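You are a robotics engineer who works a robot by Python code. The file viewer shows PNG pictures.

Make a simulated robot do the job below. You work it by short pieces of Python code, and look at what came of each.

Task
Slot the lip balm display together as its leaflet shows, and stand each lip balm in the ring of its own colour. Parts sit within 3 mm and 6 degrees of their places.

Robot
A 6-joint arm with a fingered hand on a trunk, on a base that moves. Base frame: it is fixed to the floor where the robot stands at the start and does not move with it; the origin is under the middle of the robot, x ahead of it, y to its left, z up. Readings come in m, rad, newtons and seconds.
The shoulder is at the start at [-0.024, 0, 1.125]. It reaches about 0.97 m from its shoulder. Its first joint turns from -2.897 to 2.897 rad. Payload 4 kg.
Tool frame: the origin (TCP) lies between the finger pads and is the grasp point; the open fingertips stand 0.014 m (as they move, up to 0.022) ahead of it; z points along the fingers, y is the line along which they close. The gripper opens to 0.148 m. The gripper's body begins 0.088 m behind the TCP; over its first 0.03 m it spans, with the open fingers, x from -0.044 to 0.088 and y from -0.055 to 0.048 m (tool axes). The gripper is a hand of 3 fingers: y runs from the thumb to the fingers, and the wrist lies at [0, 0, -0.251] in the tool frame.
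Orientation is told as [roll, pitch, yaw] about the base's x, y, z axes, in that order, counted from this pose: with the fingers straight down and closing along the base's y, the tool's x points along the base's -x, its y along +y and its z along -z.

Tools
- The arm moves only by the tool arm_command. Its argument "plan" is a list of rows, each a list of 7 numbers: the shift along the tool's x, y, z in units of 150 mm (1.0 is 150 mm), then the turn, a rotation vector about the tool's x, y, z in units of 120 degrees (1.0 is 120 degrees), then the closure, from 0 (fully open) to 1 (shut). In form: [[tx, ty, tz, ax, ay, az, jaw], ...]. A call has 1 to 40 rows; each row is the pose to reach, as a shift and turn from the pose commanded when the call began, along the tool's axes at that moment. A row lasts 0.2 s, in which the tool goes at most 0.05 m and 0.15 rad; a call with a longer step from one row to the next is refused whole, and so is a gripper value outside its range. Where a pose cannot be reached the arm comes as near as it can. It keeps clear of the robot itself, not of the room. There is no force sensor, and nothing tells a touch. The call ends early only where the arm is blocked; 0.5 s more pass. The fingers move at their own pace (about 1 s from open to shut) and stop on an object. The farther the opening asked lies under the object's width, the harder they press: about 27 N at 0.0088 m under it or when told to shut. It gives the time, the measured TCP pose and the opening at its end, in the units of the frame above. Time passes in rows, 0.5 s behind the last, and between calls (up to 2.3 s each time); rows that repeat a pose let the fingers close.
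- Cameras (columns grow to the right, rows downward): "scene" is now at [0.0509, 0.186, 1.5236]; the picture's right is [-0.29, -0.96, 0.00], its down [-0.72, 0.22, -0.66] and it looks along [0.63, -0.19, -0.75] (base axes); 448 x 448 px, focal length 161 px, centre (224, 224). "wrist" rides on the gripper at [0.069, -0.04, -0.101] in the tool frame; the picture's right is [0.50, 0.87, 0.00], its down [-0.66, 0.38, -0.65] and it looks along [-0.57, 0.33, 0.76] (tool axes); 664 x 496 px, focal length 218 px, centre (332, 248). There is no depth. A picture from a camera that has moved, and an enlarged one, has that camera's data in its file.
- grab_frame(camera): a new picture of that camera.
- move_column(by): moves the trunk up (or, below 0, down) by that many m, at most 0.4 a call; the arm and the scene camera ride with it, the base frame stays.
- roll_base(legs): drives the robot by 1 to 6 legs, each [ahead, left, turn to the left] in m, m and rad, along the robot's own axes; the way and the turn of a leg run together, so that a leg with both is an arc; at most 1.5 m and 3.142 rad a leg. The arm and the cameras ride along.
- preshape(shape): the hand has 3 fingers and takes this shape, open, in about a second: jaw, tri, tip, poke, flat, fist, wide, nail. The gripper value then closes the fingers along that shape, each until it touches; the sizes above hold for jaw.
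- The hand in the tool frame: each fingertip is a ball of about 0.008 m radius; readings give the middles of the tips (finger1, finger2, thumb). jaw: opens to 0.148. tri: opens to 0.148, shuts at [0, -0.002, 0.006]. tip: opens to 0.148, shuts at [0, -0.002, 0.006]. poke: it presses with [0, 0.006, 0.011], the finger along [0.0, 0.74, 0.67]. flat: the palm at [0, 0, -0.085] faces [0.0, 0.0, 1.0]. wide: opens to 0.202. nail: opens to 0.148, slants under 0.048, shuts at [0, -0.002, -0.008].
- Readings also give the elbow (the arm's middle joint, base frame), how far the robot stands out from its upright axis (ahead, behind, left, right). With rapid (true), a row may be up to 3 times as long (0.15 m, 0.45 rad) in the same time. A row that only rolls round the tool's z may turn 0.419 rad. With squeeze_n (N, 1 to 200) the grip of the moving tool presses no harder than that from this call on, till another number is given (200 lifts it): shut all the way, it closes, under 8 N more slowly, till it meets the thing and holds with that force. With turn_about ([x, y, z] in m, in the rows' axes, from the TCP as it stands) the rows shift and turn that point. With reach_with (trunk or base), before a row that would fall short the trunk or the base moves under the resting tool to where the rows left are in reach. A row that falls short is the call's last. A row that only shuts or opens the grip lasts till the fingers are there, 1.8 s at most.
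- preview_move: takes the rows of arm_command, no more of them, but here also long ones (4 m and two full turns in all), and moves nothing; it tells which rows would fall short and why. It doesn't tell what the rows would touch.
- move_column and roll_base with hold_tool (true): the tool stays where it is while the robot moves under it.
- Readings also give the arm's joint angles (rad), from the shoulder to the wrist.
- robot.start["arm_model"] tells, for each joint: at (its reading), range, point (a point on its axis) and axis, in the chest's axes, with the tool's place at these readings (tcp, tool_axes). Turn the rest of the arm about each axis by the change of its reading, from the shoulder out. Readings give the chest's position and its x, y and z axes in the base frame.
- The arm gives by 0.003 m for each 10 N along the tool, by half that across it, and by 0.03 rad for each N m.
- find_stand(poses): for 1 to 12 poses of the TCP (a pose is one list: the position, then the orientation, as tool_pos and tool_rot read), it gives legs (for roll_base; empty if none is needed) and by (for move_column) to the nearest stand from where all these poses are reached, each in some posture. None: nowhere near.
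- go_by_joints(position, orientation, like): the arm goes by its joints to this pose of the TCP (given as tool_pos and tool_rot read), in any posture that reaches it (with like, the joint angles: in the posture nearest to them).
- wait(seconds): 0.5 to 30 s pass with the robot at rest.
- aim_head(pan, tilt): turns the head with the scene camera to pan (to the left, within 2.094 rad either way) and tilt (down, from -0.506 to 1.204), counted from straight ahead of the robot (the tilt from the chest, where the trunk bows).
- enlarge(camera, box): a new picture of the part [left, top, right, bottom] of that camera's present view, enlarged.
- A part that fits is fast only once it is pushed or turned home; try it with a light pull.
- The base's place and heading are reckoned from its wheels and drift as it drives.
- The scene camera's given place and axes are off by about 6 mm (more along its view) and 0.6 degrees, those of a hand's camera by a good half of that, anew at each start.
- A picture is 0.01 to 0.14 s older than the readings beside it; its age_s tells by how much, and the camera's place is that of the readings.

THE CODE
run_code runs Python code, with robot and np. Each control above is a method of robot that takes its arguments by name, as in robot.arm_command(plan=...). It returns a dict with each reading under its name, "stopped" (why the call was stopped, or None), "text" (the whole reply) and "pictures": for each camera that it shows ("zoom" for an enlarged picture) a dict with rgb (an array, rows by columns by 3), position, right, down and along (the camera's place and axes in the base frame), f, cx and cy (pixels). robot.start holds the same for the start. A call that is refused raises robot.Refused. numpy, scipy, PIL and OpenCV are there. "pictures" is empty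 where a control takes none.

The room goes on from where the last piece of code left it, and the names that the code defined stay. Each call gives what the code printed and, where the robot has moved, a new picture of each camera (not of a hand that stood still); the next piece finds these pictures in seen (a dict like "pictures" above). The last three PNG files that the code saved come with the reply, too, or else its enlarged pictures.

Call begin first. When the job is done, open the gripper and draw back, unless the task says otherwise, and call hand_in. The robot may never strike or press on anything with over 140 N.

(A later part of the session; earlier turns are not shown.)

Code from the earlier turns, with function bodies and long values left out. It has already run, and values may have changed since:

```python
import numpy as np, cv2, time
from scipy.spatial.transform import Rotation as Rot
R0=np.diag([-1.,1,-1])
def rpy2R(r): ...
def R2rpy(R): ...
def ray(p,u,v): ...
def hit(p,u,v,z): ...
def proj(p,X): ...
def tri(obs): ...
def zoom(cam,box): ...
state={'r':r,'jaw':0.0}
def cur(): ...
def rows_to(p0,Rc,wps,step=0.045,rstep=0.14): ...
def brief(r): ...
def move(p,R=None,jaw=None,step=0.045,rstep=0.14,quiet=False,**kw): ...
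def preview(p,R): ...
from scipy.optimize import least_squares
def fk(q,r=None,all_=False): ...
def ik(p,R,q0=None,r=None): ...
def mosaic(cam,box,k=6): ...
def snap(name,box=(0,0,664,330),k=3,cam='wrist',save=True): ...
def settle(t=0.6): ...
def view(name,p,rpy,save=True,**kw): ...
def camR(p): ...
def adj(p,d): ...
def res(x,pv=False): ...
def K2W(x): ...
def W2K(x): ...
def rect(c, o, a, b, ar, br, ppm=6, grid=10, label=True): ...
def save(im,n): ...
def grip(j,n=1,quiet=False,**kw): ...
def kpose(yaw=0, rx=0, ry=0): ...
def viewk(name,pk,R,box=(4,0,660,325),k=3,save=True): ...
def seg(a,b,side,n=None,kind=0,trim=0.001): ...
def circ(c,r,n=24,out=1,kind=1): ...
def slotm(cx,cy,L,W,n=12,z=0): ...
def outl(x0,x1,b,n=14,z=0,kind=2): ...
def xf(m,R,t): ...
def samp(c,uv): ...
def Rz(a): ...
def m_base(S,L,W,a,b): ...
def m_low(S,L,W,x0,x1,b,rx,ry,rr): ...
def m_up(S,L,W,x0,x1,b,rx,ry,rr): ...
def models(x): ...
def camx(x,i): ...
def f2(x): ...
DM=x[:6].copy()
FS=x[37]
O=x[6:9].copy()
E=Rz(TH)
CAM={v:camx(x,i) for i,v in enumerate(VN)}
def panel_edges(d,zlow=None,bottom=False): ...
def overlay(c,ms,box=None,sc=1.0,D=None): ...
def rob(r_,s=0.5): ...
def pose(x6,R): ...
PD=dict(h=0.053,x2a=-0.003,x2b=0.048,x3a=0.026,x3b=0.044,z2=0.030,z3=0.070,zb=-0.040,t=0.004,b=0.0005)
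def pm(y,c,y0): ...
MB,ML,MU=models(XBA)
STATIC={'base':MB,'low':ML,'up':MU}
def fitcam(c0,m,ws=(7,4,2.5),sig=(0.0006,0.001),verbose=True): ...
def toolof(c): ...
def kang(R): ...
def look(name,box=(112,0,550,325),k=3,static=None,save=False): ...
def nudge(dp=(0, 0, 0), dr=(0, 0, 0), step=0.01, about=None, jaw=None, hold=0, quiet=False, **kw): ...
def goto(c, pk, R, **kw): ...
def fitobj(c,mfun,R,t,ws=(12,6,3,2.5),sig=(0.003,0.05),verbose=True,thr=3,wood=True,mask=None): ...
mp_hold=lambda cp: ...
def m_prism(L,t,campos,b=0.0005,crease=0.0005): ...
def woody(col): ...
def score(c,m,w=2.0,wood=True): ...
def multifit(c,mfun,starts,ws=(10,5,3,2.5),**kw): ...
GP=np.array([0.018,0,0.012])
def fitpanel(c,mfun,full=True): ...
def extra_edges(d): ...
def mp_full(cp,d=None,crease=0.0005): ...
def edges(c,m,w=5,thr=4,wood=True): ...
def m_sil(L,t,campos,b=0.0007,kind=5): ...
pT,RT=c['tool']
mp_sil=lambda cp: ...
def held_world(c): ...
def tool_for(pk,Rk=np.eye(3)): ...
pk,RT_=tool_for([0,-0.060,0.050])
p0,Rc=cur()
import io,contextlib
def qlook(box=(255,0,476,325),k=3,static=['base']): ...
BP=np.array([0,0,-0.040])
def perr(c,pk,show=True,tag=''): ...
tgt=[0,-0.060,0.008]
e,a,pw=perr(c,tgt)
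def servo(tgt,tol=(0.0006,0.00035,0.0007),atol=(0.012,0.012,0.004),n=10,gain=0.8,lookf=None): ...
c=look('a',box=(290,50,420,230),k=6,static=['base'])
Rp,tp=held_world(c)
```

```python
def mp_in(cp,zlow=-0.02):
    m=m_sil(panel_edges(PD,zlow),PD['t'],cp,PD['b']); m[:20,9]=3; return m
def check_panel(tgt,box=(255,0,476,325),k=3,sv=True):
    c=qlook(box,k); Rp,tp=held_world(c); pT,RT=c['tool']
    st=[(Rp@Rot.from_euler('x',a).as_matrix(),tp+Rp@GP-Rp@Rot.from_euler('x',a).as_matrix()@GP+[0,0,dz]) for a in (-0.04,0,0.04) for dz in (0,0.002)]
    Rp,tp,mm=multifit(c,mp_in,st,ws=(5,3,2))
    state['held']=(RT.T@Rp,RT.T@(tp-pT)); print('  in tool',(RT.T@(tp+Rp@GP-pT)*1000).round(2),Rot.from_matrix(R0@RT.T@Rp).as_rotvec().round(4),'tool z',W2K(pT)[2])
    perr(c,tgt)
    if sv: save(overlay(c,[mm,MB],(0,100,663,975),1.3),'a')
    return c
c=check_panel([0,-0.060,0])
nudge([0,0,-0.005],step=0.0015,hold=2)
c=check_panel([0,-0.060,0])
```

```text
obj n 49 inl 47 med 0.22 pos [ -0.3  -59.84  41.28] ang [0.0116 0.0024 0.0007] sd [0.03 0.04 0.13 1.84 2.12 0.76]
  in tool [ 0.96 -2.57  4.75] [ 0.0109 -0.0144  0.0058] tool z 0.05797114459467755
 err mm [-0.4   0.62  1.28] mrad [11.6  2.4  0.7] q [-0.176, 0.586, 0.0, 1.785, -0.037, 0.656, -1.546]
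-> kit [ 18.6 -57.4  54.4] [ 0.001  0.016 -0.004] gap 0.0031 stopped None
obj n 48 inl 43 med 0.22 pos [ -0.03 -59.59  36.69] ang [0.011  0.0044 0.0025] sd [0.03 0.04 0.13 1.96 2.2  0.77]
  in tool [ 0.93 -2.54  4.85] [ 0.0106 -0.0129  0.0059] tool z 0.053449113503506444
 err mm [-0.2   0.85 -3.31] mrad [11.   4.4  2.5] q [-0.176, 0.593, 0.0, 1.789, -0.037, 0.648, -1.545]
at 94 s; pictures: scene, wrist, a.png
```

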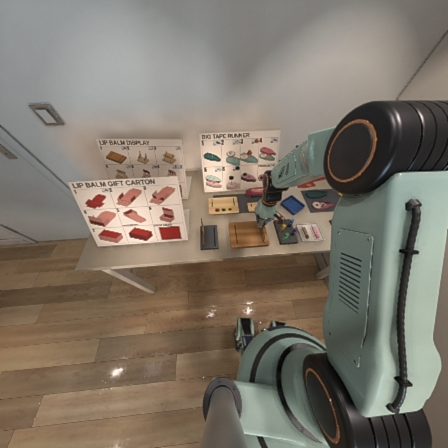

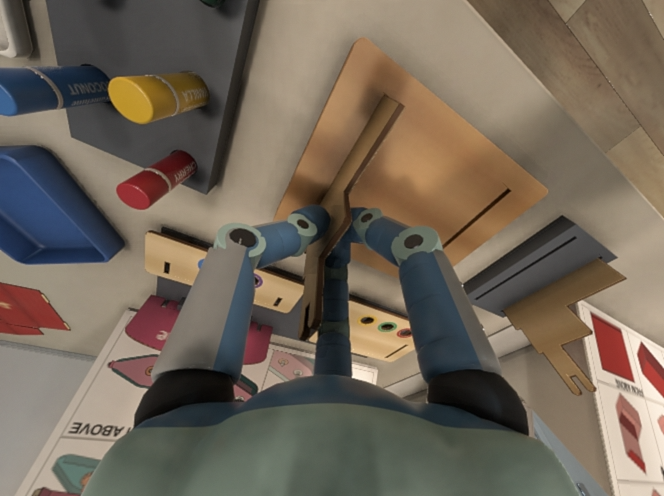

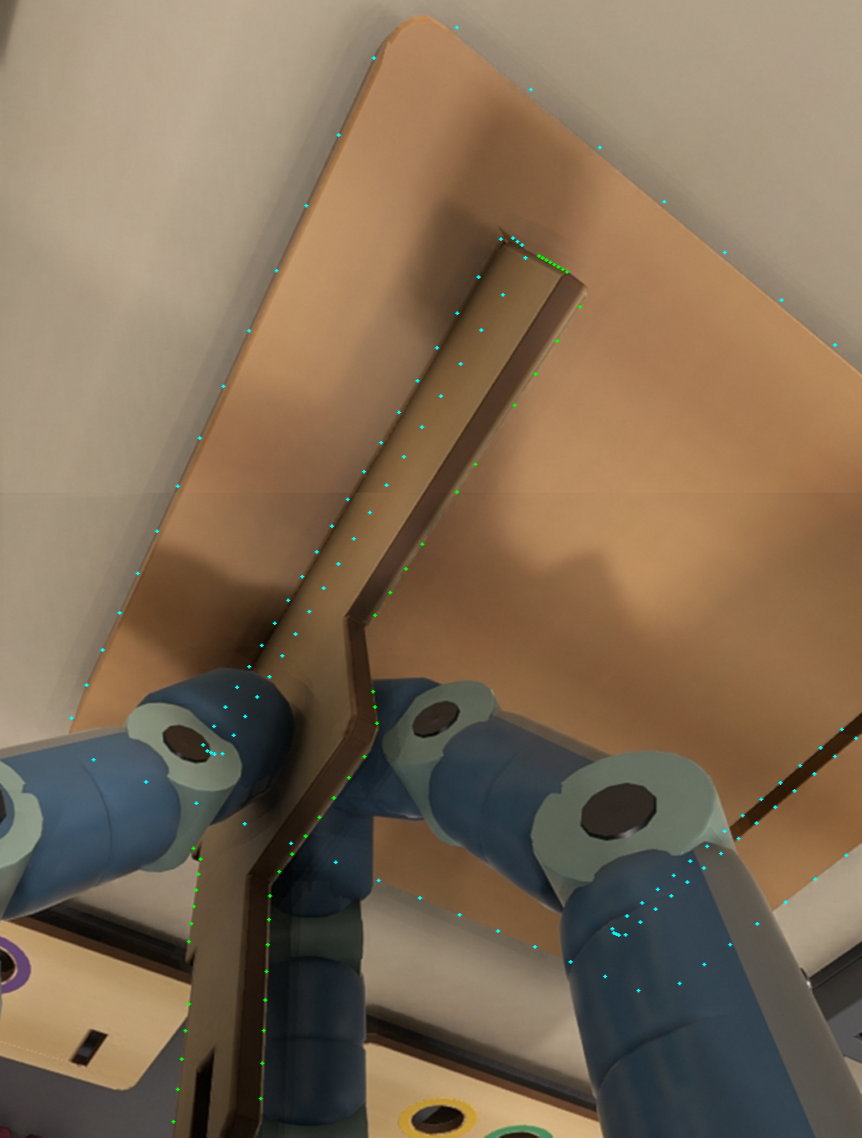

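```python
def plate_sil(x0,x1,b,th,cp,n=14,bev=0.0):
    out=[]
    for a_,b_,nn in [([x0,-b],[x0,b],[-1,0]),([x1,-b],[x1,b],[1,0]),([x0,b],[x1,b],[0,1]),([x0,-b],[x1,-b],[0,-1])]:
        nn=np.array(nn+[0.]); z=-th+bev if nn@(cp-np.r_[a_,0])>0 else -bev
        out.append(seg(a_+[z],b_+[z],-nn,n,5,0.008))
    return np.vstack(out)
BASE={'R':E.copy(),'t':O.copy(),'slots':[1]}
def base_model(cp_world):
    cp=BASE['R'].T@(cp_world-BASE['t'])
    ms=[plate_sil(-0.068,0.068,0.090,0.020,cp,20)]+[slotm(0,0.06*s_,0.107,0.00475,16) for s_ in BASE['slots']]
    return xf(np.vstack(ms),BASE['R'],BASE['t'])
STATIC['base']=base_model
def fitcam(c0,m,ws=(8,5,3,2.5),sig=(0.0007,0.0012),verbose=True):
    d=np.zeros(6); k=c0['f']/652
    wt=np.where((m[:,9]==2)|(m[:,9]==3),0.5,1.0)
    for w in ws:
        pt,n,ok=edges(adj(c0,d),m,w*max(1,k**0.7))
        def f(d): return np.r_[rob(((proj(adj(c0,d),m[ok,:3])-pt[ok])*n[ok]).sum(1)/k,{8:3,5:1.5}.get(w,0.6))*wt[ok],d/np.r_[[sig[0]]*3,[sig[1]]*3]]
        s=least_squares(f,d,x_scale=0.001); d=s.x
    r_=((proj(adj(c0,d),m[ok,:3])-pt[ok])*n[ok]).sum(1)
    if verbose: print('camfit n',ok.sum(),'inl',(np.abs(r_)<k).sum(),'med',np.median(np.abs(r_)).round(2),'d',(d*1000).round(2))
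    c=adj(c0,d); c['fit']=(int(ok.sum()),int((np.abs(r_)<k).sum()),(d*1000).round(1)); c['mm']=m[ok]
    return c
def addw(M):
    f_=M['rgb'].astype(np.float32); M['_f']=f_; W=(f_[...,0]-f_[...,2])/(f_.sum(2)+30)
    M['_w']=np.repeat((np.clip(W,0.05,0.2)*600)[...,None],3,2).astype(np.float32)
def look(name,box=(112,0,550,325),k=3,static=None,save=False):
    M=snap(name,box,k,save=save); addw(M)
    c=adj(M,DM); c['f']=c['f']*FS
    ms=[STATIC[s](c['position']) if callable(STATIC[s]) else STATIC[s] for s in (static or STATIC)]
    c=fitcam(c,np.vstack(ms))
    c['tool']=toolof(c); CAM[name]=c
    print('tool(kit mm)',(W2K(c['tool'][0])*1000).round(2),'ang',kang(c['tool'][1]).round(4),' reading',(W2K(M['tp'])*1000).round(1),kang(M['tR']).round(3))
    return c
c=look('a',box=(112,0,550,325),static=['base','up','low'])
c=look('a',box=(222,0,550,325),static=['base'])
Rp,tp=held_world(c); perr(c,[0,-0.06,0])
save(overlay(c,[c['mm']],None,1.3),'a')
```

```text
camfit n 207 inl 203 med 0.17 d [ 0.24  0.23 -0.7   0.81  0.47  0.24]
tool(kit mm) [ 18.6  -57.84  54.17] ang [ 0.0001  0.0183 -0.0032]  reading [ 18.6 -57.4  54.4] [ 0.001  0.016 -0.004]
camfit n 85 inl 84 med 0.19 d [ 0.25  0.06 -0.77  0.04  0.13  0.78]
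tool(kit mm) [ 18.54 -57.91  54.17] ang [ 0.0006  0.0176 -0.0038]  reading [ 18.6 -57.4  54.4] [ 0.001  0.016 -0.004]
 err mm [-0.73  0.1  -2.58] mrad [11.2  4.7  2. ] q [-0.176, 0.593, 0.0, 1.789, -0.037, 0.648, -1.545]
at 94 s; pictures: a.png
```

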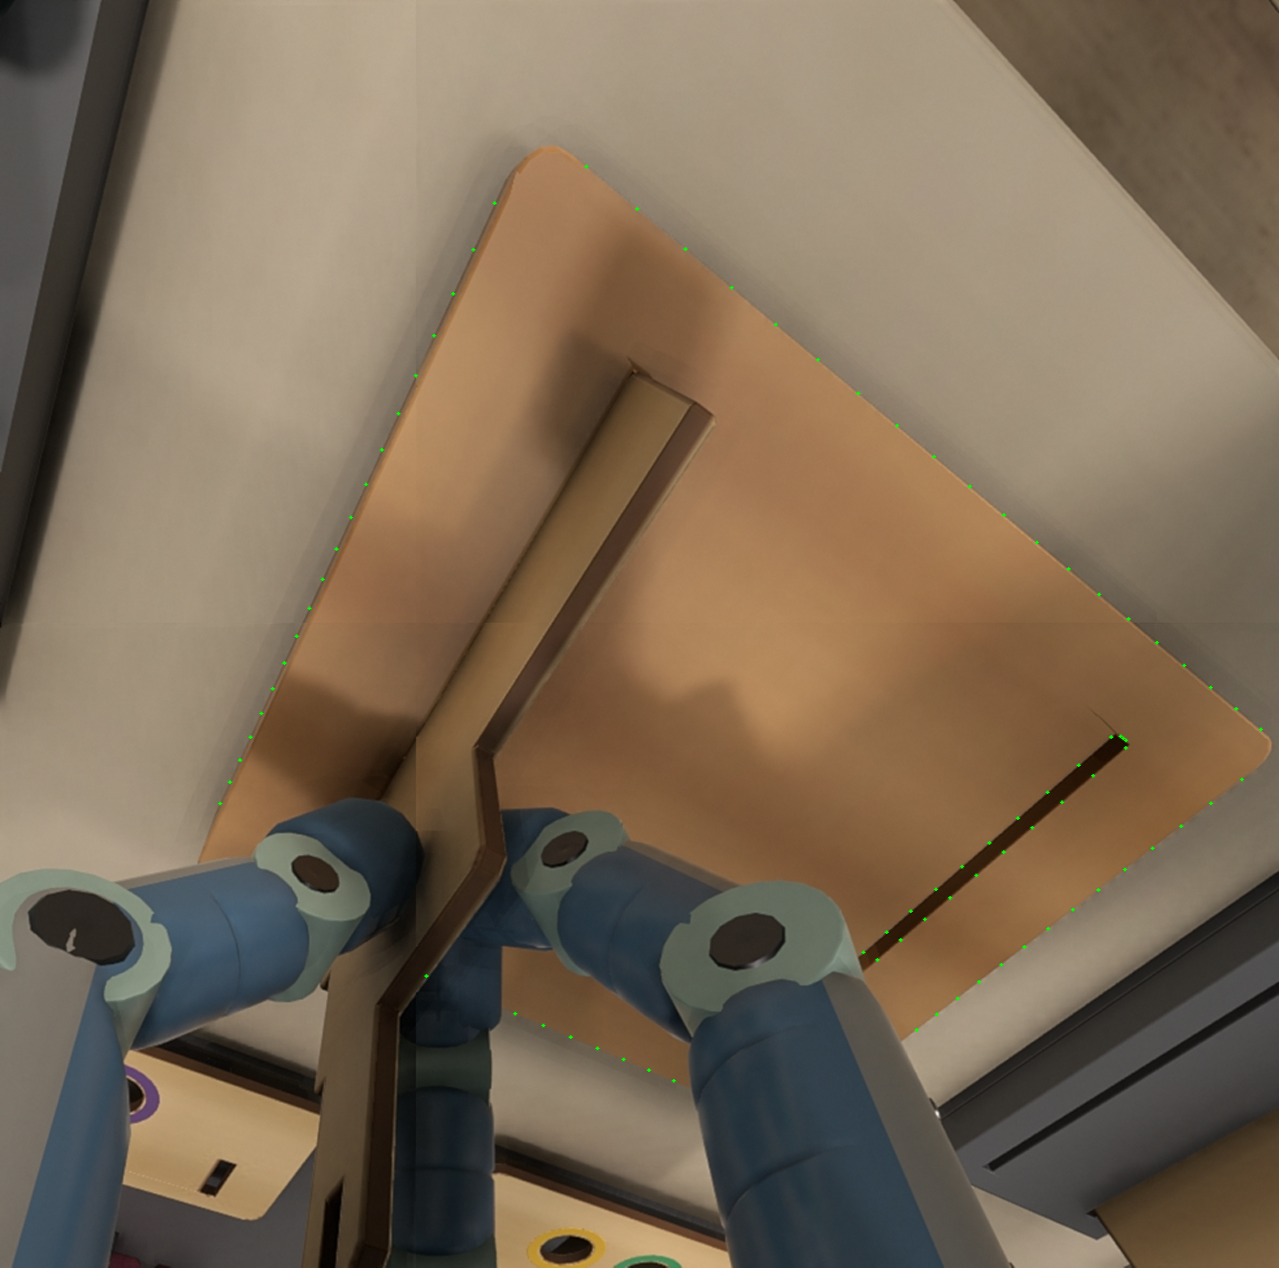

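```python
def qlook(box=(112,0,550,325),k=3,static=None):
    with contextlib.redirect_stdout(io.StringIO()): c=look('a',box=box,k=k,static=static)
    return c
def check_panel(tgt,box=(112,0,550,325),k=3,sv=True):
    c=qlook(box,k); Rp,tp=held_world(c); pT,RT=c['tool']
    st=[(Rp@Rot.from_euler('x',a).as_matrix(),tp+Rp@GP-Rp@Rot.from_euler('x',a).as_matrix()@GP+[0,0,dz]) for a in (-0.04,0,0.04) for dz in (0,0.002)]
    with contextlib.redirect_stdout(io.StringIO()): Rp,tp,mm=multifit(c,mp_in,st,ws=(5,3,2))
    state['held']=(RT.T@Rp,RT.T@(tp-pT)); print('  in tool',(RT.T@(tp+Rp@GP-pT)*1000).round(2),Rot.from_matrix(R0@RT.T@Rp).as_rotvec().round(4),'tool',(W2K(pT)*1000).round(2),c['fit'],len(mm))
    perr(c,tgt)
    if sv: save(overlay(c,[mm,c['mm']],(300,100,1313,975),1.0),'a')
    return c
for i in range(3):
    nudge([0.0002,0,-0.003],step=0.0015,hold=2)
    c=check_panel([0,-0.060,0])
```

```text
-> kit [ 19.4 -58.3  51.5] [ 0.001  0.016 -0.004] gap 0.0031 stopped None
  in tool [ 0.91 -2.54  4.91] [ 0.0026 -0.0113  0.0033] tool [ 19.22 -57.06  51.63] (200, 192, array([-0.6,  1.5,  0.3, -0.1, -0.6, -0.4])) 47
 err mm [-0.13  0.58 -5.15] mrad [3.3 6.6 0.1] q [-0.178, 0.599, 0.0, 1.787, -0.038, 0.644, -1.543]
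-> kit [ 19.1 -56.9  47.7] [ 0.001  0.016 -0.004] gap 0.0031 stopped None
  in tool [ 0.75 -2.84  4.55] [-0.0039 -0.0088  0.0128] tool [ 19.29 -57.09  47.96] (192, 175, array([-0.6, -1.3, -0.2,  0.9, -1. , -1.2])) 52
 err mm [-0.04 -0.29 -8.4 ] mrad [-3.4  9.5  9.8] q [-0.178, 0.607, 0.0, 1.787, -0.038, 0.635, -1.543]
-> kit [ 17.6 -58.2  46.1] [ 0.001  0.016 -0.004] gap 0.0031 stopped None
  in tool [ 0.93 -2.53  4.8 ] [ 0.0056 -0.017   0.0035] tool [ 18.42 -57.08  45.52] (189, 181, array([-0.6, -0.1,  0.9,  0.6,  0.1, -1.2])) 49
 err mm [ -0.63   0.71 -11.26] mrad [6.1 0.5 0.2] q [-0.178, 0.609, 0.0, 1.789, -0.038, 0.63, -1.543]
at 97 s; pictures: scene, wrist, a.png
```

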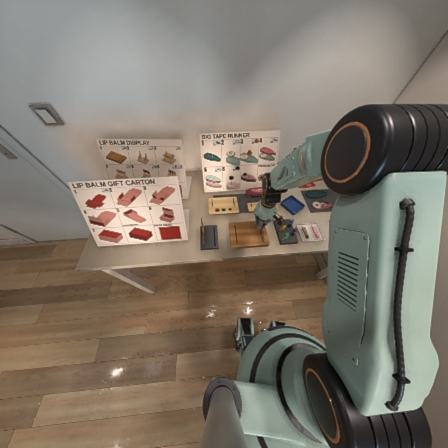

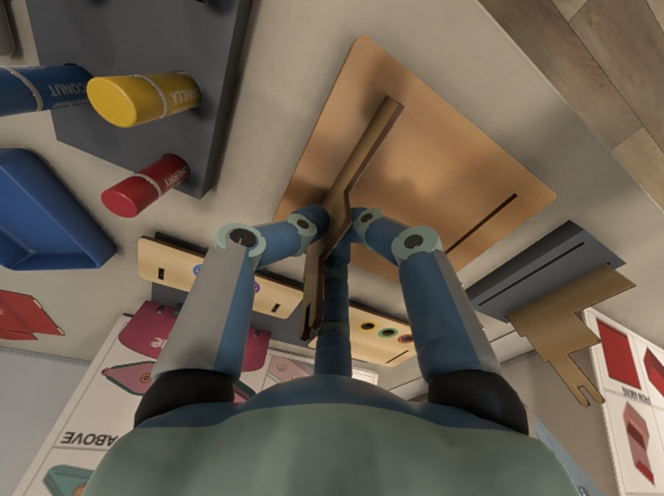

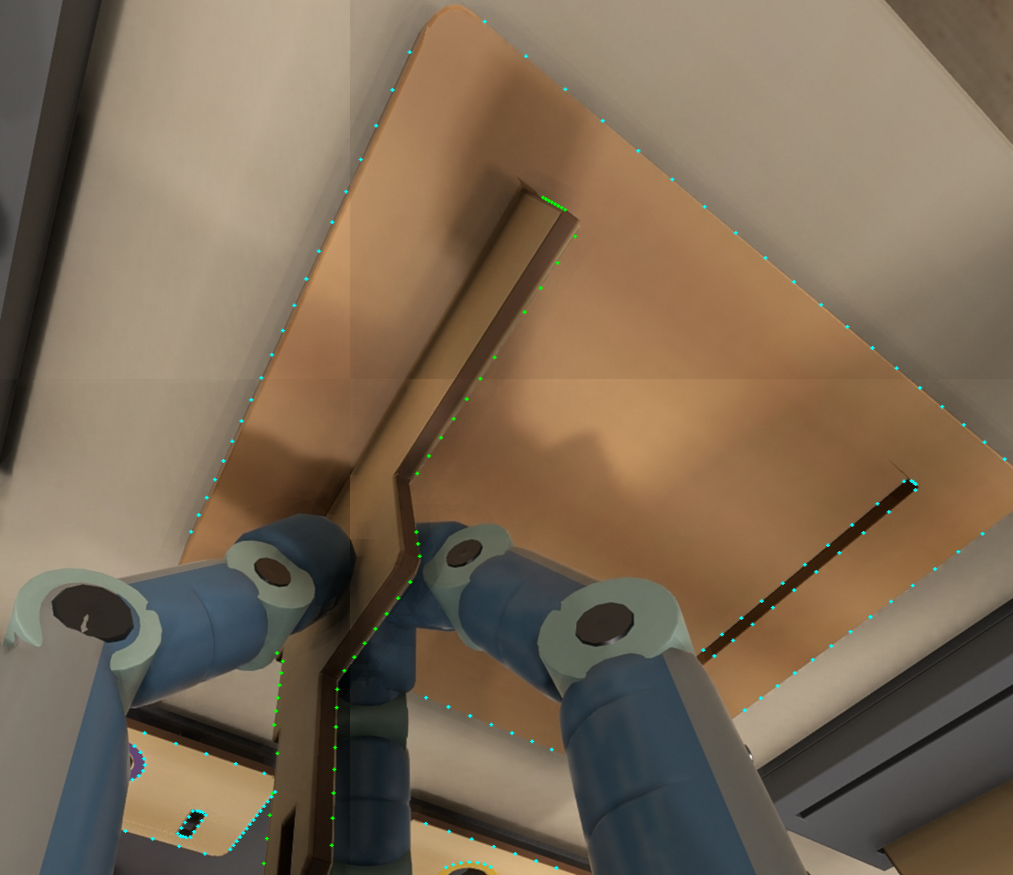

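```python
zprev=W2K(c['tool'][0])[2]
for i in range(4):
    nudge([0.0001,-0.0002,-0.0025],step=0.0013,hold=2)
    c=check_panel([0,-0.060,0])
    z=W2K(c['tool'][0])[2]
    if zprev-z<0.001 : break
    zprev=z
```

```text
-> kit [ 18.9 -57.9  43.6] [ 0.     0.016 -0.004] gap 0.003 stopped None
  in tool [ 0.88 -2.5   4.7 ] [ 0.0043 -0.0057  0.0034] tool [ 19.33 -57.19  42.87] (183, 174, array([ 0.2,  0.1, -0.2,  0.4, -0.3,  1.7])) 49
 err mm [ -0.26   0.56 -13.6 ] mrad [ 4.7 11.8  0.4] q [-0.176, 0.618, 0.0, 1.785, -0.038, 0.627, -1.543]
-> kit [ 20.1 -57.9  42.3] [ 0.001  0.018 -0.002] gap 0.0034 stopped None
  in tool [ 0.89 -2.82  4.06] [ 0.0151 -0.0028  0.0142] tool [ 19.68 -58.15  42.6 ] (182, 168, array([ 0.7, -0.7, -0.7,  0.9, -0.9,  1.3])) 51
 err mm [ -0.07  -0.33 -13.17] mrad [16.2 14.8 11.4] q [-0.175, 0.62, 0.0, 1.782, -0.038, 0.628, -1.545]
at 99 s; pictures: scene, wrist, a.png
```

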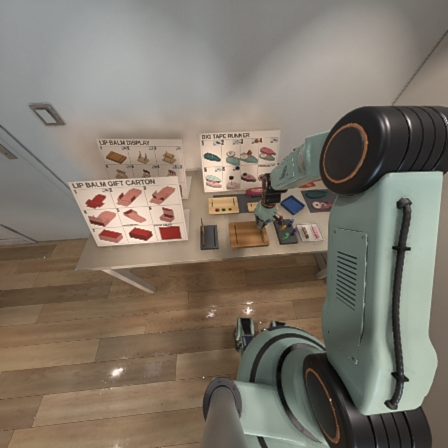

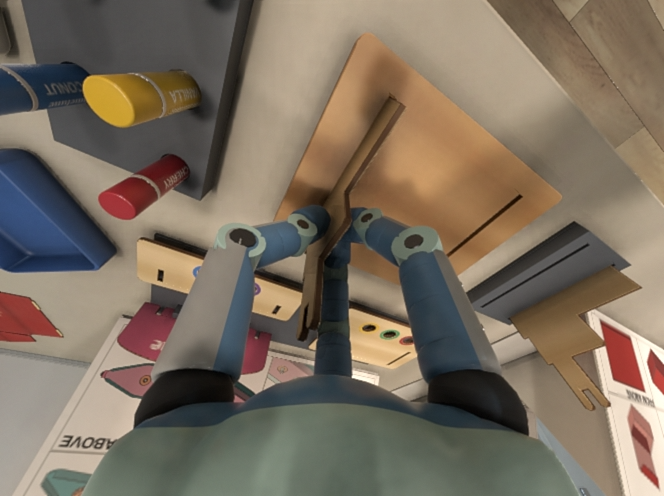

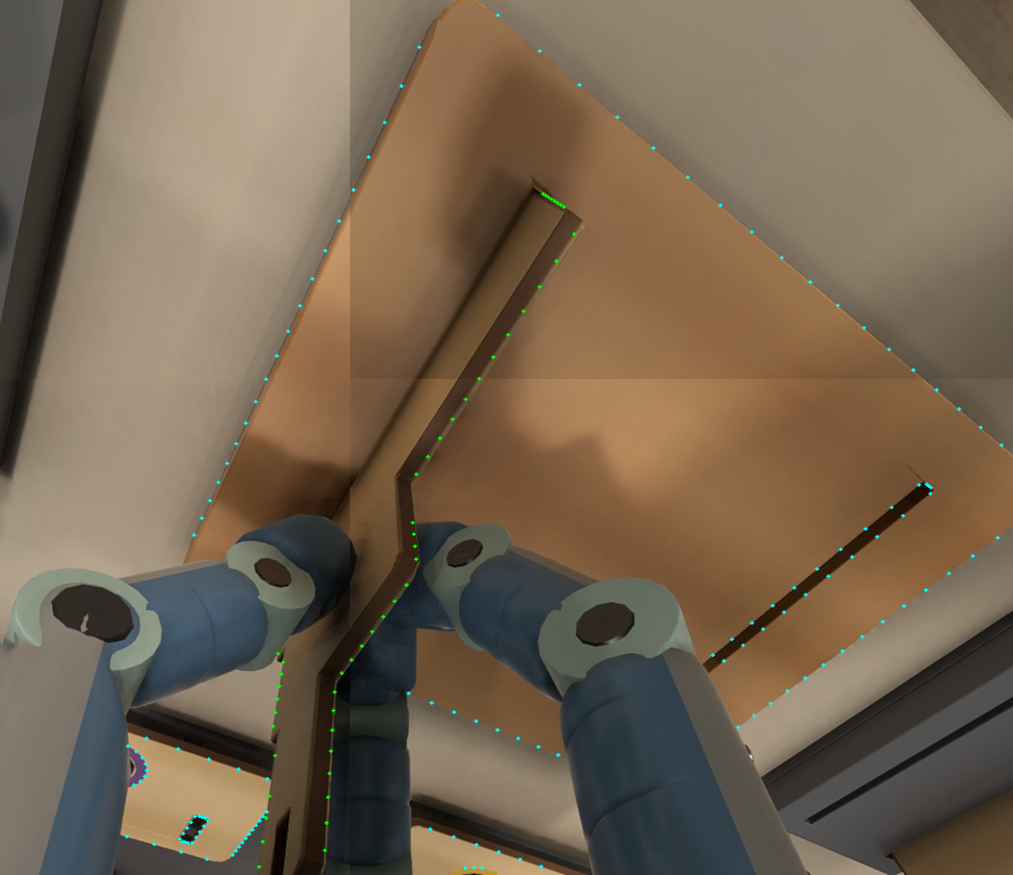

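```python
nudge([0,0,-0.002],step=0.001,hold=3)
c=check_panel([0,-0.060,0])
nudge([0,0,0.004],step=0.002,hold=2)
c=check_panel([0,-0.060,0])
grip(0.86,n=3); grip(0.7,n=2)
c=check_panel([0,-0.060,0])
```

```text
-> kit [ 20.  -57.8  41.8] [ 0.     0.017 -0.004] gap 0.0037 stopped None
  in tool [ 0.9  -2.38  4.22] [0.0153 0.0011 0.0045] tool [ 19.58 -57.98  42.1 ] (181, 178, array([-0.1, -0. ,  0.4,  0.7,  0.5,  0.8])) 50
 err mm [ -0.24   0.44 -13.8 ] mrad [15.7 16.5  1.3] q [-0.176, 0.62, 0.0, 1.784, -0.038, 0.625, -1.545]
-> kit [ 19.9 -56.6  42.9] [ 0.     0.019 -0.004] gap 0.0034 stopped None
  in tool [ 0.99 -2.43  4.34] [ 0.0037 -0.0087  0.005 ] tool [ 19.73 -57.11  42.63] (183, 176, array([ 0.5,  0.9, -0.1, -0.3,  0.6, -0.6])) 50
 err mm [  0.18   0.62 -13.52] mrad [3.6 9.1 1.6] q [-0.178, 0.62, 0.0, 1.782, -0.038, 0.628, -1.541]
jaw 0.86 gap 0.02 tips [[0.0157, 0.0081, 0.0055], [-0.0155, 0.0094, 0.0056], [-0.0003, -0.0176, 0.0057]] None
jaw 0.7 gap 0.043 tips [[0.026, 0.0146, 0.0057], [-0.0254, 0.0146, 0.0057], [-0.0007, -0.0308, 0.0057]] None
  in tool [ 0.99 -1.13  5.  ] [0.0623 0.0212 0.0255] tool [ 20.01 -56.98  41.47] (160, 152, array([ 0.9, -0.4, -0.8,  0.4, -0.3,  0.1])) 12
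 err mm [ -1.12   4.73 -14.68] mrad [63.  38.9 21.6] q [-0.178, 0.621, 0.0, 1.782, -0.038, 0.625, -1.543]
at 104 s; pictures: scene, wrist, a.png
```

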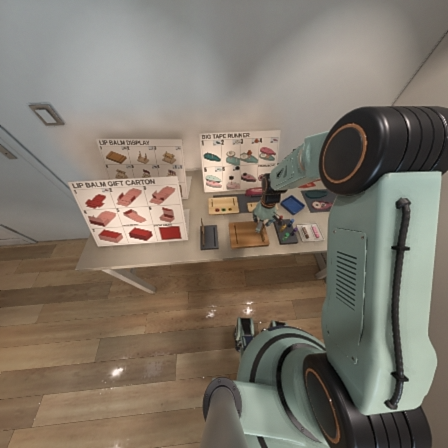

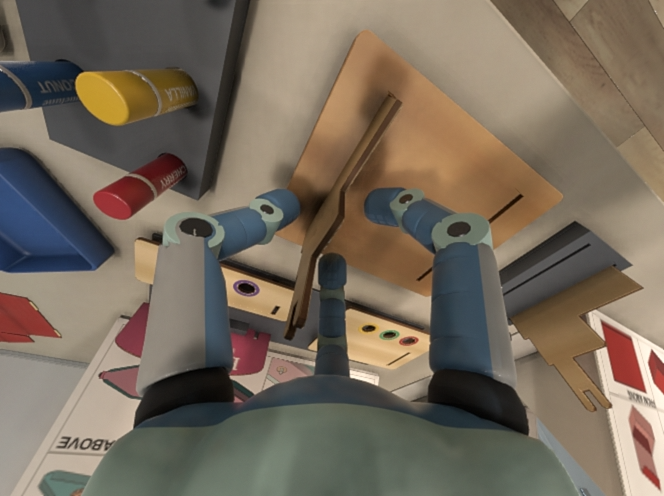

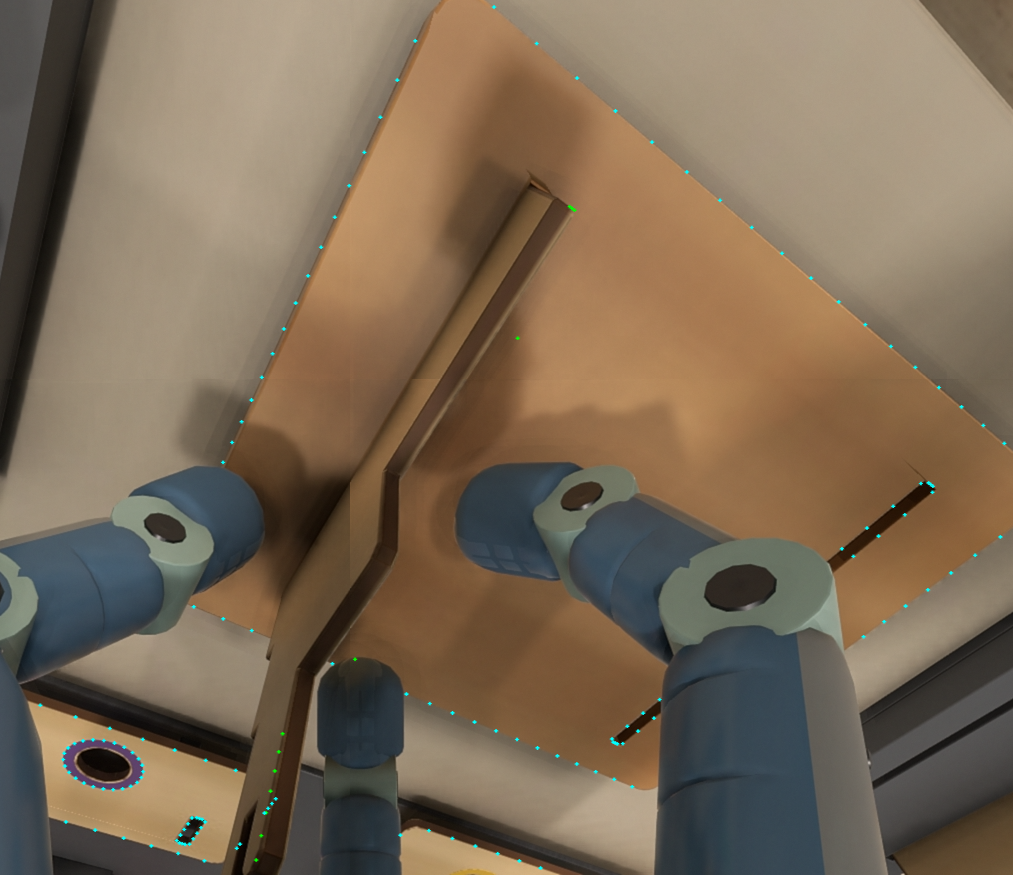

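```python
grip(0.55,n=2)
nudge([0,0,0.085],step=0.015)
move(K2W([0.03,0.06,0.13]),kpose(-0.5236)); settle()
c=look('a',box=(112,0,550,325))
save(overlay(c,[c['mm']]),'a')
c6=look('b',box=(277,40,387,204),k=6,static=['base'])
save(rect(c6,K2W([0.0535,0.06,0]),-E[:,1],E[:,2],(-12,12),(-25,5),ppm=20,grid=5),'b')
```

```text
jaw 0.55 gap 0.0656 tips [[0.0357, 0.0211, 0.0065], [-0.035, 0.0199, 0.0071], [-0.0004, -0.0409, 0.0063]] None
-> kit [ 19.8 -59.3 127.4] [ 0.002  0.019 -0.004] gap 0.0657 stopped None
t 107.9 pos [0.4598, 0.2105, 0.9465] rot [-0.002, -0.006, -0.343] gap 0.0657 q [-0.422, 0.504, 0.0, 1.7, -0.082, 0.817, -0.752] stopped None
camfit n 314 inl 304 med 0.15 d [-0.46 -0.88  1.11 -0.35 -0.12  0.17]
tool(kit mm) [ 27.12  63.83 127.92] ang [-0.0004 -0.003  -0.5227]  reading [ 27.8  63.  127.9] [-0.001 -0.004 -0.526]
camfit n 67 inl 67 med 0.43 d [-0.36 -0.77  1.16  0.2  -0.65  0.29]
tool(kit mm) [ 27.19  63.86 127.91] ang [-0.0008 -0.0025 -0.5231]  reading [ 27.8  63.  127.9] [-0.001 -0.004 -0.526]
at 108 s; pictures: scene, wrist, a.png, b.png
```

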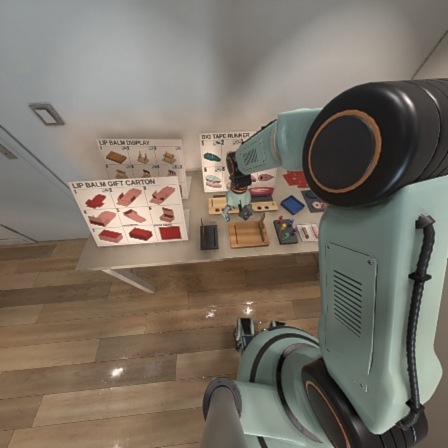

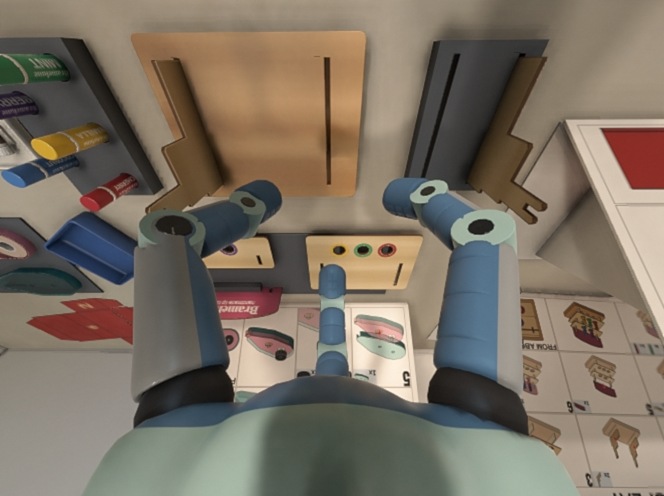

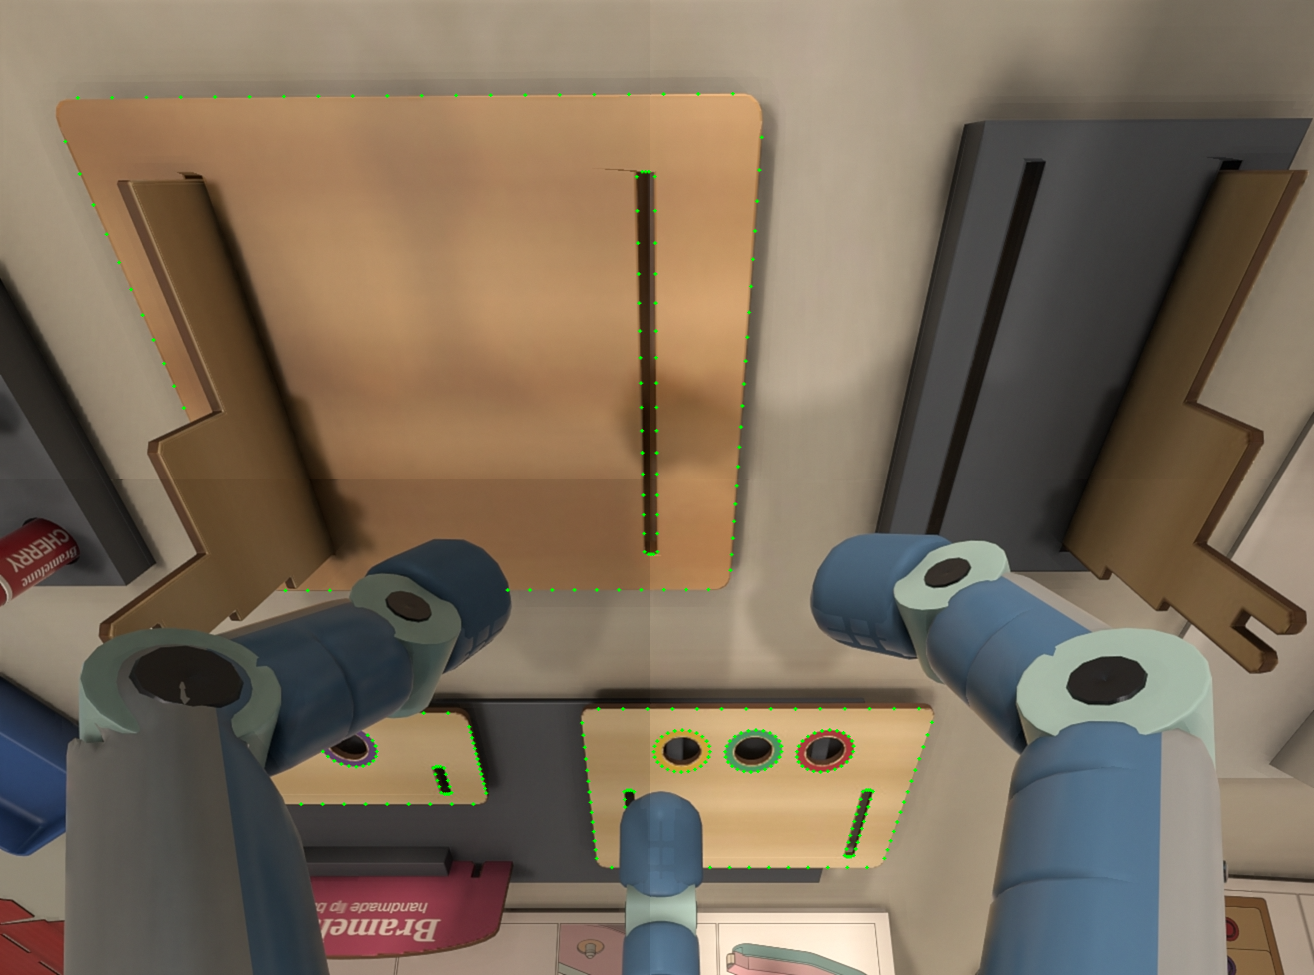

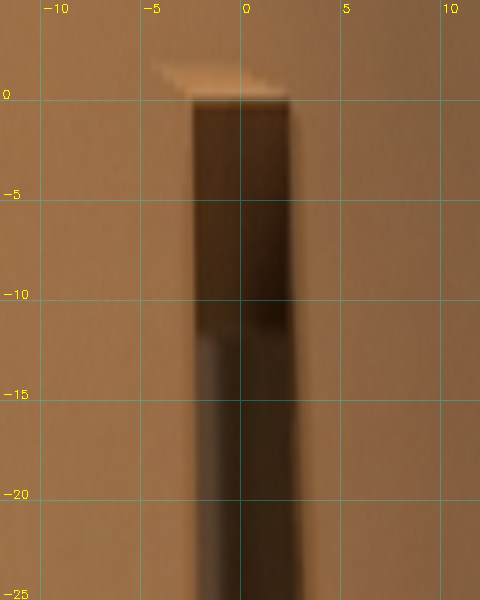

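```python
def mp_pl(cp,zlow=-0.02):
    return m_sil(panel_edges(PD,zlow),PD['t'],cp,PD['b'],kind=3)
def slot_pose(side,lean,z=0.0265):
    R=E@Rot.from_euler('x',lean).as_matrix()
    return R,K2W([0,side*0.06,-0.006])+R@[0,0,z+0.006]
def fit_placed(c,side,leans=(-0.07,-0.05,-0.025,0,0.025,0.05,0.07),mf=mp_pl):
    return multifit(c,mf,[slot_pose(side,a) for a in leans],ws=(6,3,2),sig=(0.0007,0.02),wood=False)
Rp,tp,mm=fit_placed(c,-1)
R2,t2,mm2=multifit(c,lambda cp:m_sil(panel_edges(PD,-0.024),PD['t'],cp,PD['b']),[(E,K2W([0,0.2162,z])) for z in (0.022,0.023,0.024)],ws=(5,3,2))
save(overlay(c,[mm,mm2],(0,100,1313,720),1.4),'a')
```

```text
obj n 59 inl 59 med 0.05 pos [  0.68 -62.79  26.78] ang [ 0.0695 -0.0024  0.0016] sd [0.04 0.06 0.13 2.61 2.12 1.02]
obj n 62 inl 62 med 0.1 pos [  0.02 216.22  22.83] ang [-0.0033  0.004   0.0031] sd [0.02 0.09 0.15 3.37 1.22 1.1 ]
at 108 s; pictures: a.png
```

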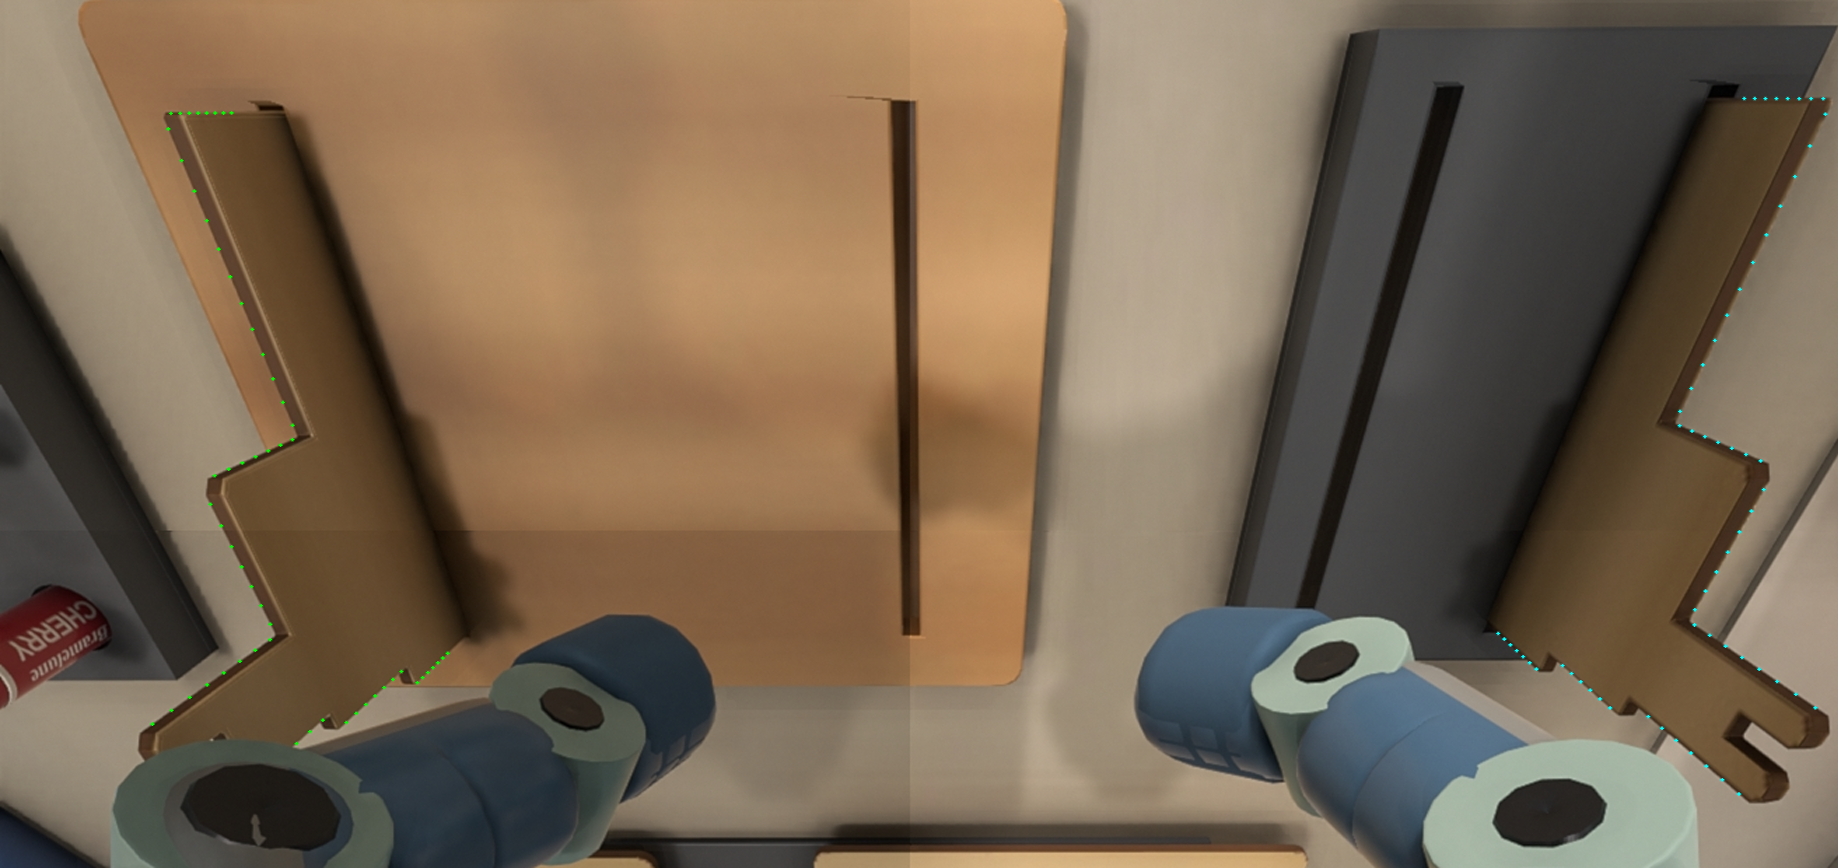

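```python
PD['zb']=-0.039; BP=np.array([0,0,-0.039])
grip(0.6)
move(K2W([0.018,0.2192,0.125]),kpose(0),step=0.03); settle()
c=look('a')
goto(c,[0.018,0.2192,0.075],kpose(0),hold=2)
c=look('a',save=True)
```

```text
jaw 0.6 gap 0.0582 tips [[0.0315, 0.0176, 0.0064], [-0.0319, 0.0195, 0.0062], [0.0001, -0.0373, 0.0055]] None
t 111.0 pos [0.4253, 0.3592, 0.9473] rot [-0.002, -0.002, 0.182] gap 0.0582 q [-0.691, 0.628, 0.0, 1.497, -0.11, 0.916, -0.998] stopped None
camfit n 171 inl 170 med 0.2 d [0.53 0.29 1.28 0.46 1.75 0.18]
tool(kit mm) [ 18.74 217.3  128.67] ang [ 0.001  -0.0013  0.    ]  reading [ 21.1 215.9 128.3] [-0.    -0.002 -0.   ]
-> kit [ 19.6 218.   72.2] [-0.    -0.002 -0.   ] gap 0.0582 stopped None
camfit n 84 inl 83 med 0.14 d [-0.5  -0.45  0.23  0.52  0.02  0.28]
tool(kit mm) [ 19.24 220.12  71.99] ang [ 0.0006 -0.0018 -0.0003]  reading [ 19.6 218.   72.2] [-0.    -0.002 -0.   ]
at 113 s; pictures: scene, wrist, a.png
```

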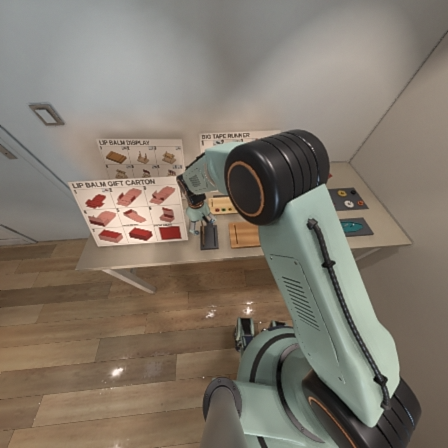

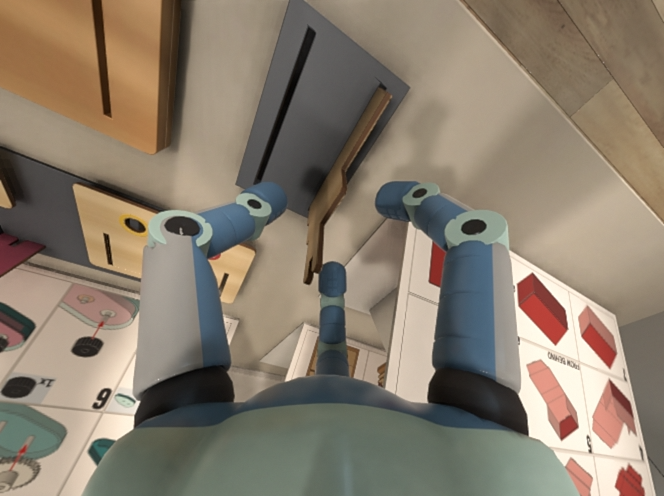

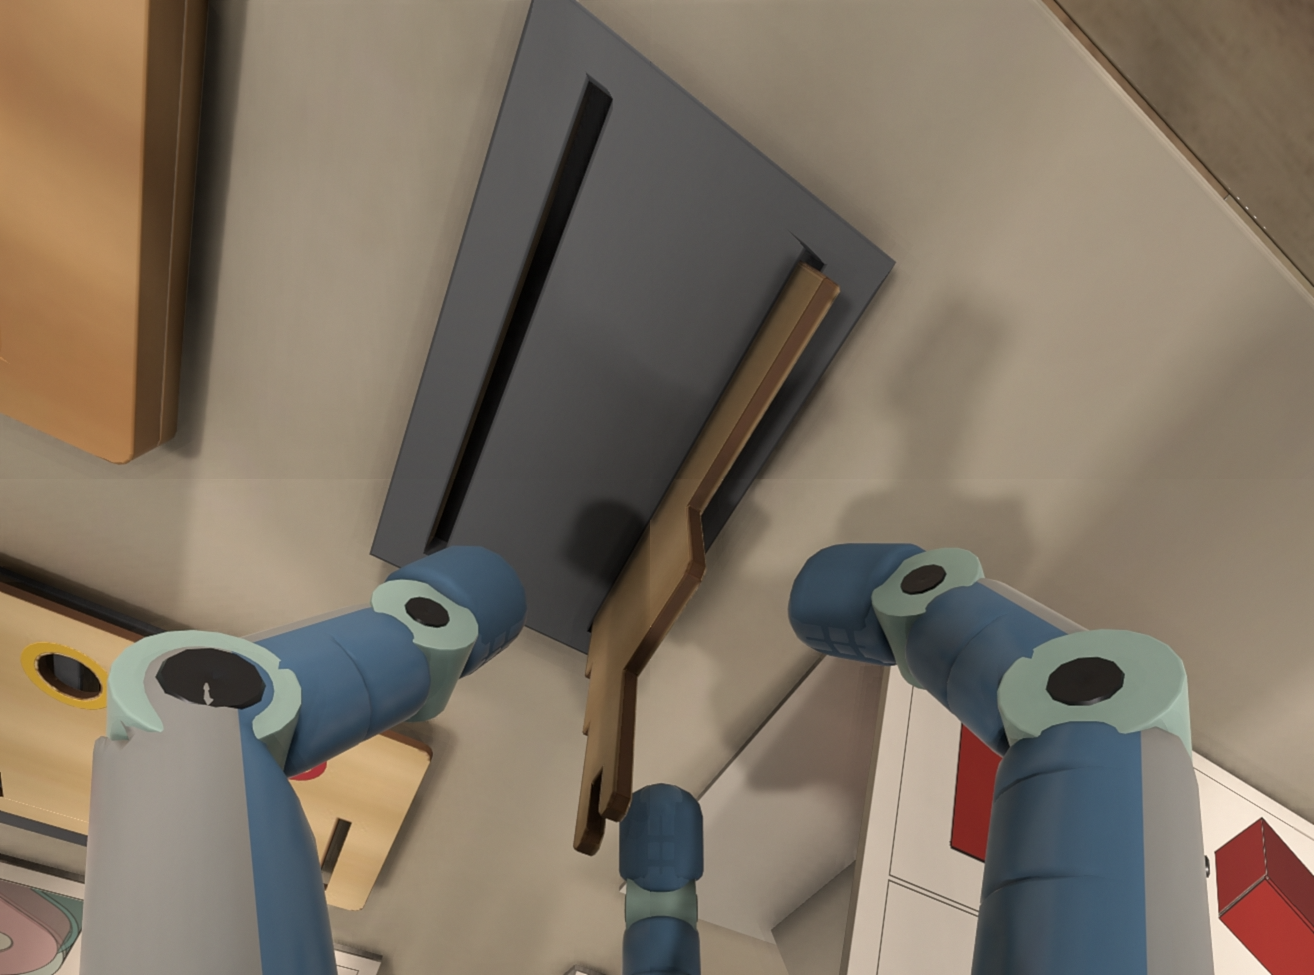

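```python
goto(c,[0.018,0.2192,0.041],kpose(0),hold=2)
c=look('a')
e=np.array([0.018,0.2192,0.041])-W2K(c['tool'][0])
if abs(e[1])>0.0006: nudge(e*0.8,hold=2); c=look('a')
grip(0.78,n=2); grip(0.86,n=2); grip(0.89,n=2)
grip(1.0,n=4,squeeze_n=15)
c=look('a')
mp_hold=lambda cp:m_sil(panel_edges(PD,-0.024),PD['t'],cp,PD['b'])
state.pop('held'); GP=np.array([0.018,0,0.012])
Rp,tp,mm=fitpanel(c,mp_hold)
save(overlay(c,[mm],(480,200,980,975),1.2),'a')
```

```text
-> kit [ 19.5 217.9  43.4] [ 0.002 -0.002 -0.002] gap 0.0582 stopped None
camfit n 57 inl 52 med 0.3 d [ 0.19 -0.14 -0.54  0.17  0.11 -0.  ]
tool(kit mm) [ 19.32 218.59  41.73] ang [ 0.     -0.0029 -0.0002]  reading [ 19.5 217.9  43.4] [ 0.002 -0.002 -0.002]
-> kit [ 17.6 218.1  42. ] [-0.    -0.002 -0.002] gap 0.0582 stopped None
camfit n 54 inl 54 med 0.24 d [-0.19 -0.23 -0.4   0.61  0.44 -0.3 ]
tool(kit mm) [ 16.91 219.02  43.13] ang [ 0.0001 -0.0024 -0.0009]  reading [ 17.6 218.1  42. ] [-0.    -0.002 -0.002]
jaw 0.78 gap 0.0322 tips [[0.0206, 0.012, 0.006], [-0.0205, 0.0123, 0.0061], [0.0, -0.0242, 0.0063]] None
jaw 0.86 gap 0.0207 tips [[0.015, 0.0091, 0.0065], [-0.0148, 0.0097, 0.0049], [-0.0001, -0.0178, 0.0067]] None
jaw 0.89 gap 0.0155 tips [[0.0067, 0.0049, 0.002], [-0.0071, 0.0047, 0.002], [0.0004, -0.012, 0.0041]] None
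jaw 1.0 gap 0.0136 tips [[0.0049, 0.0038, 0.0019], [-0.0063, 0.0037, 0.0018], [-0.001, -0.011, 0.0043]] None
camfit n 72 inl 72 med 0.13 d [-0.28 -0.11 -0.24  0.94  0.54 -0.51]
tool(kit mm) [ 17.08 219.01  43.06] ang [-0.0004 -0.0021 -0.0006]  reading [ 17.7 218.1  42. ] [-0.    -0.002 -0.002]
obj n 56 inl 51 med 0.29 pos [  0.13 215.7   23.2 ] ang [0.0296 0.0065 0.0013] sd [0.03 0.04 0.15 1.83 2.57 0.8 ]
  in tool [-1.11 -3.64  7.98] [0.03   0.0086 0.0019]
at 120 s; pictures: scene, wrist, a.png
```

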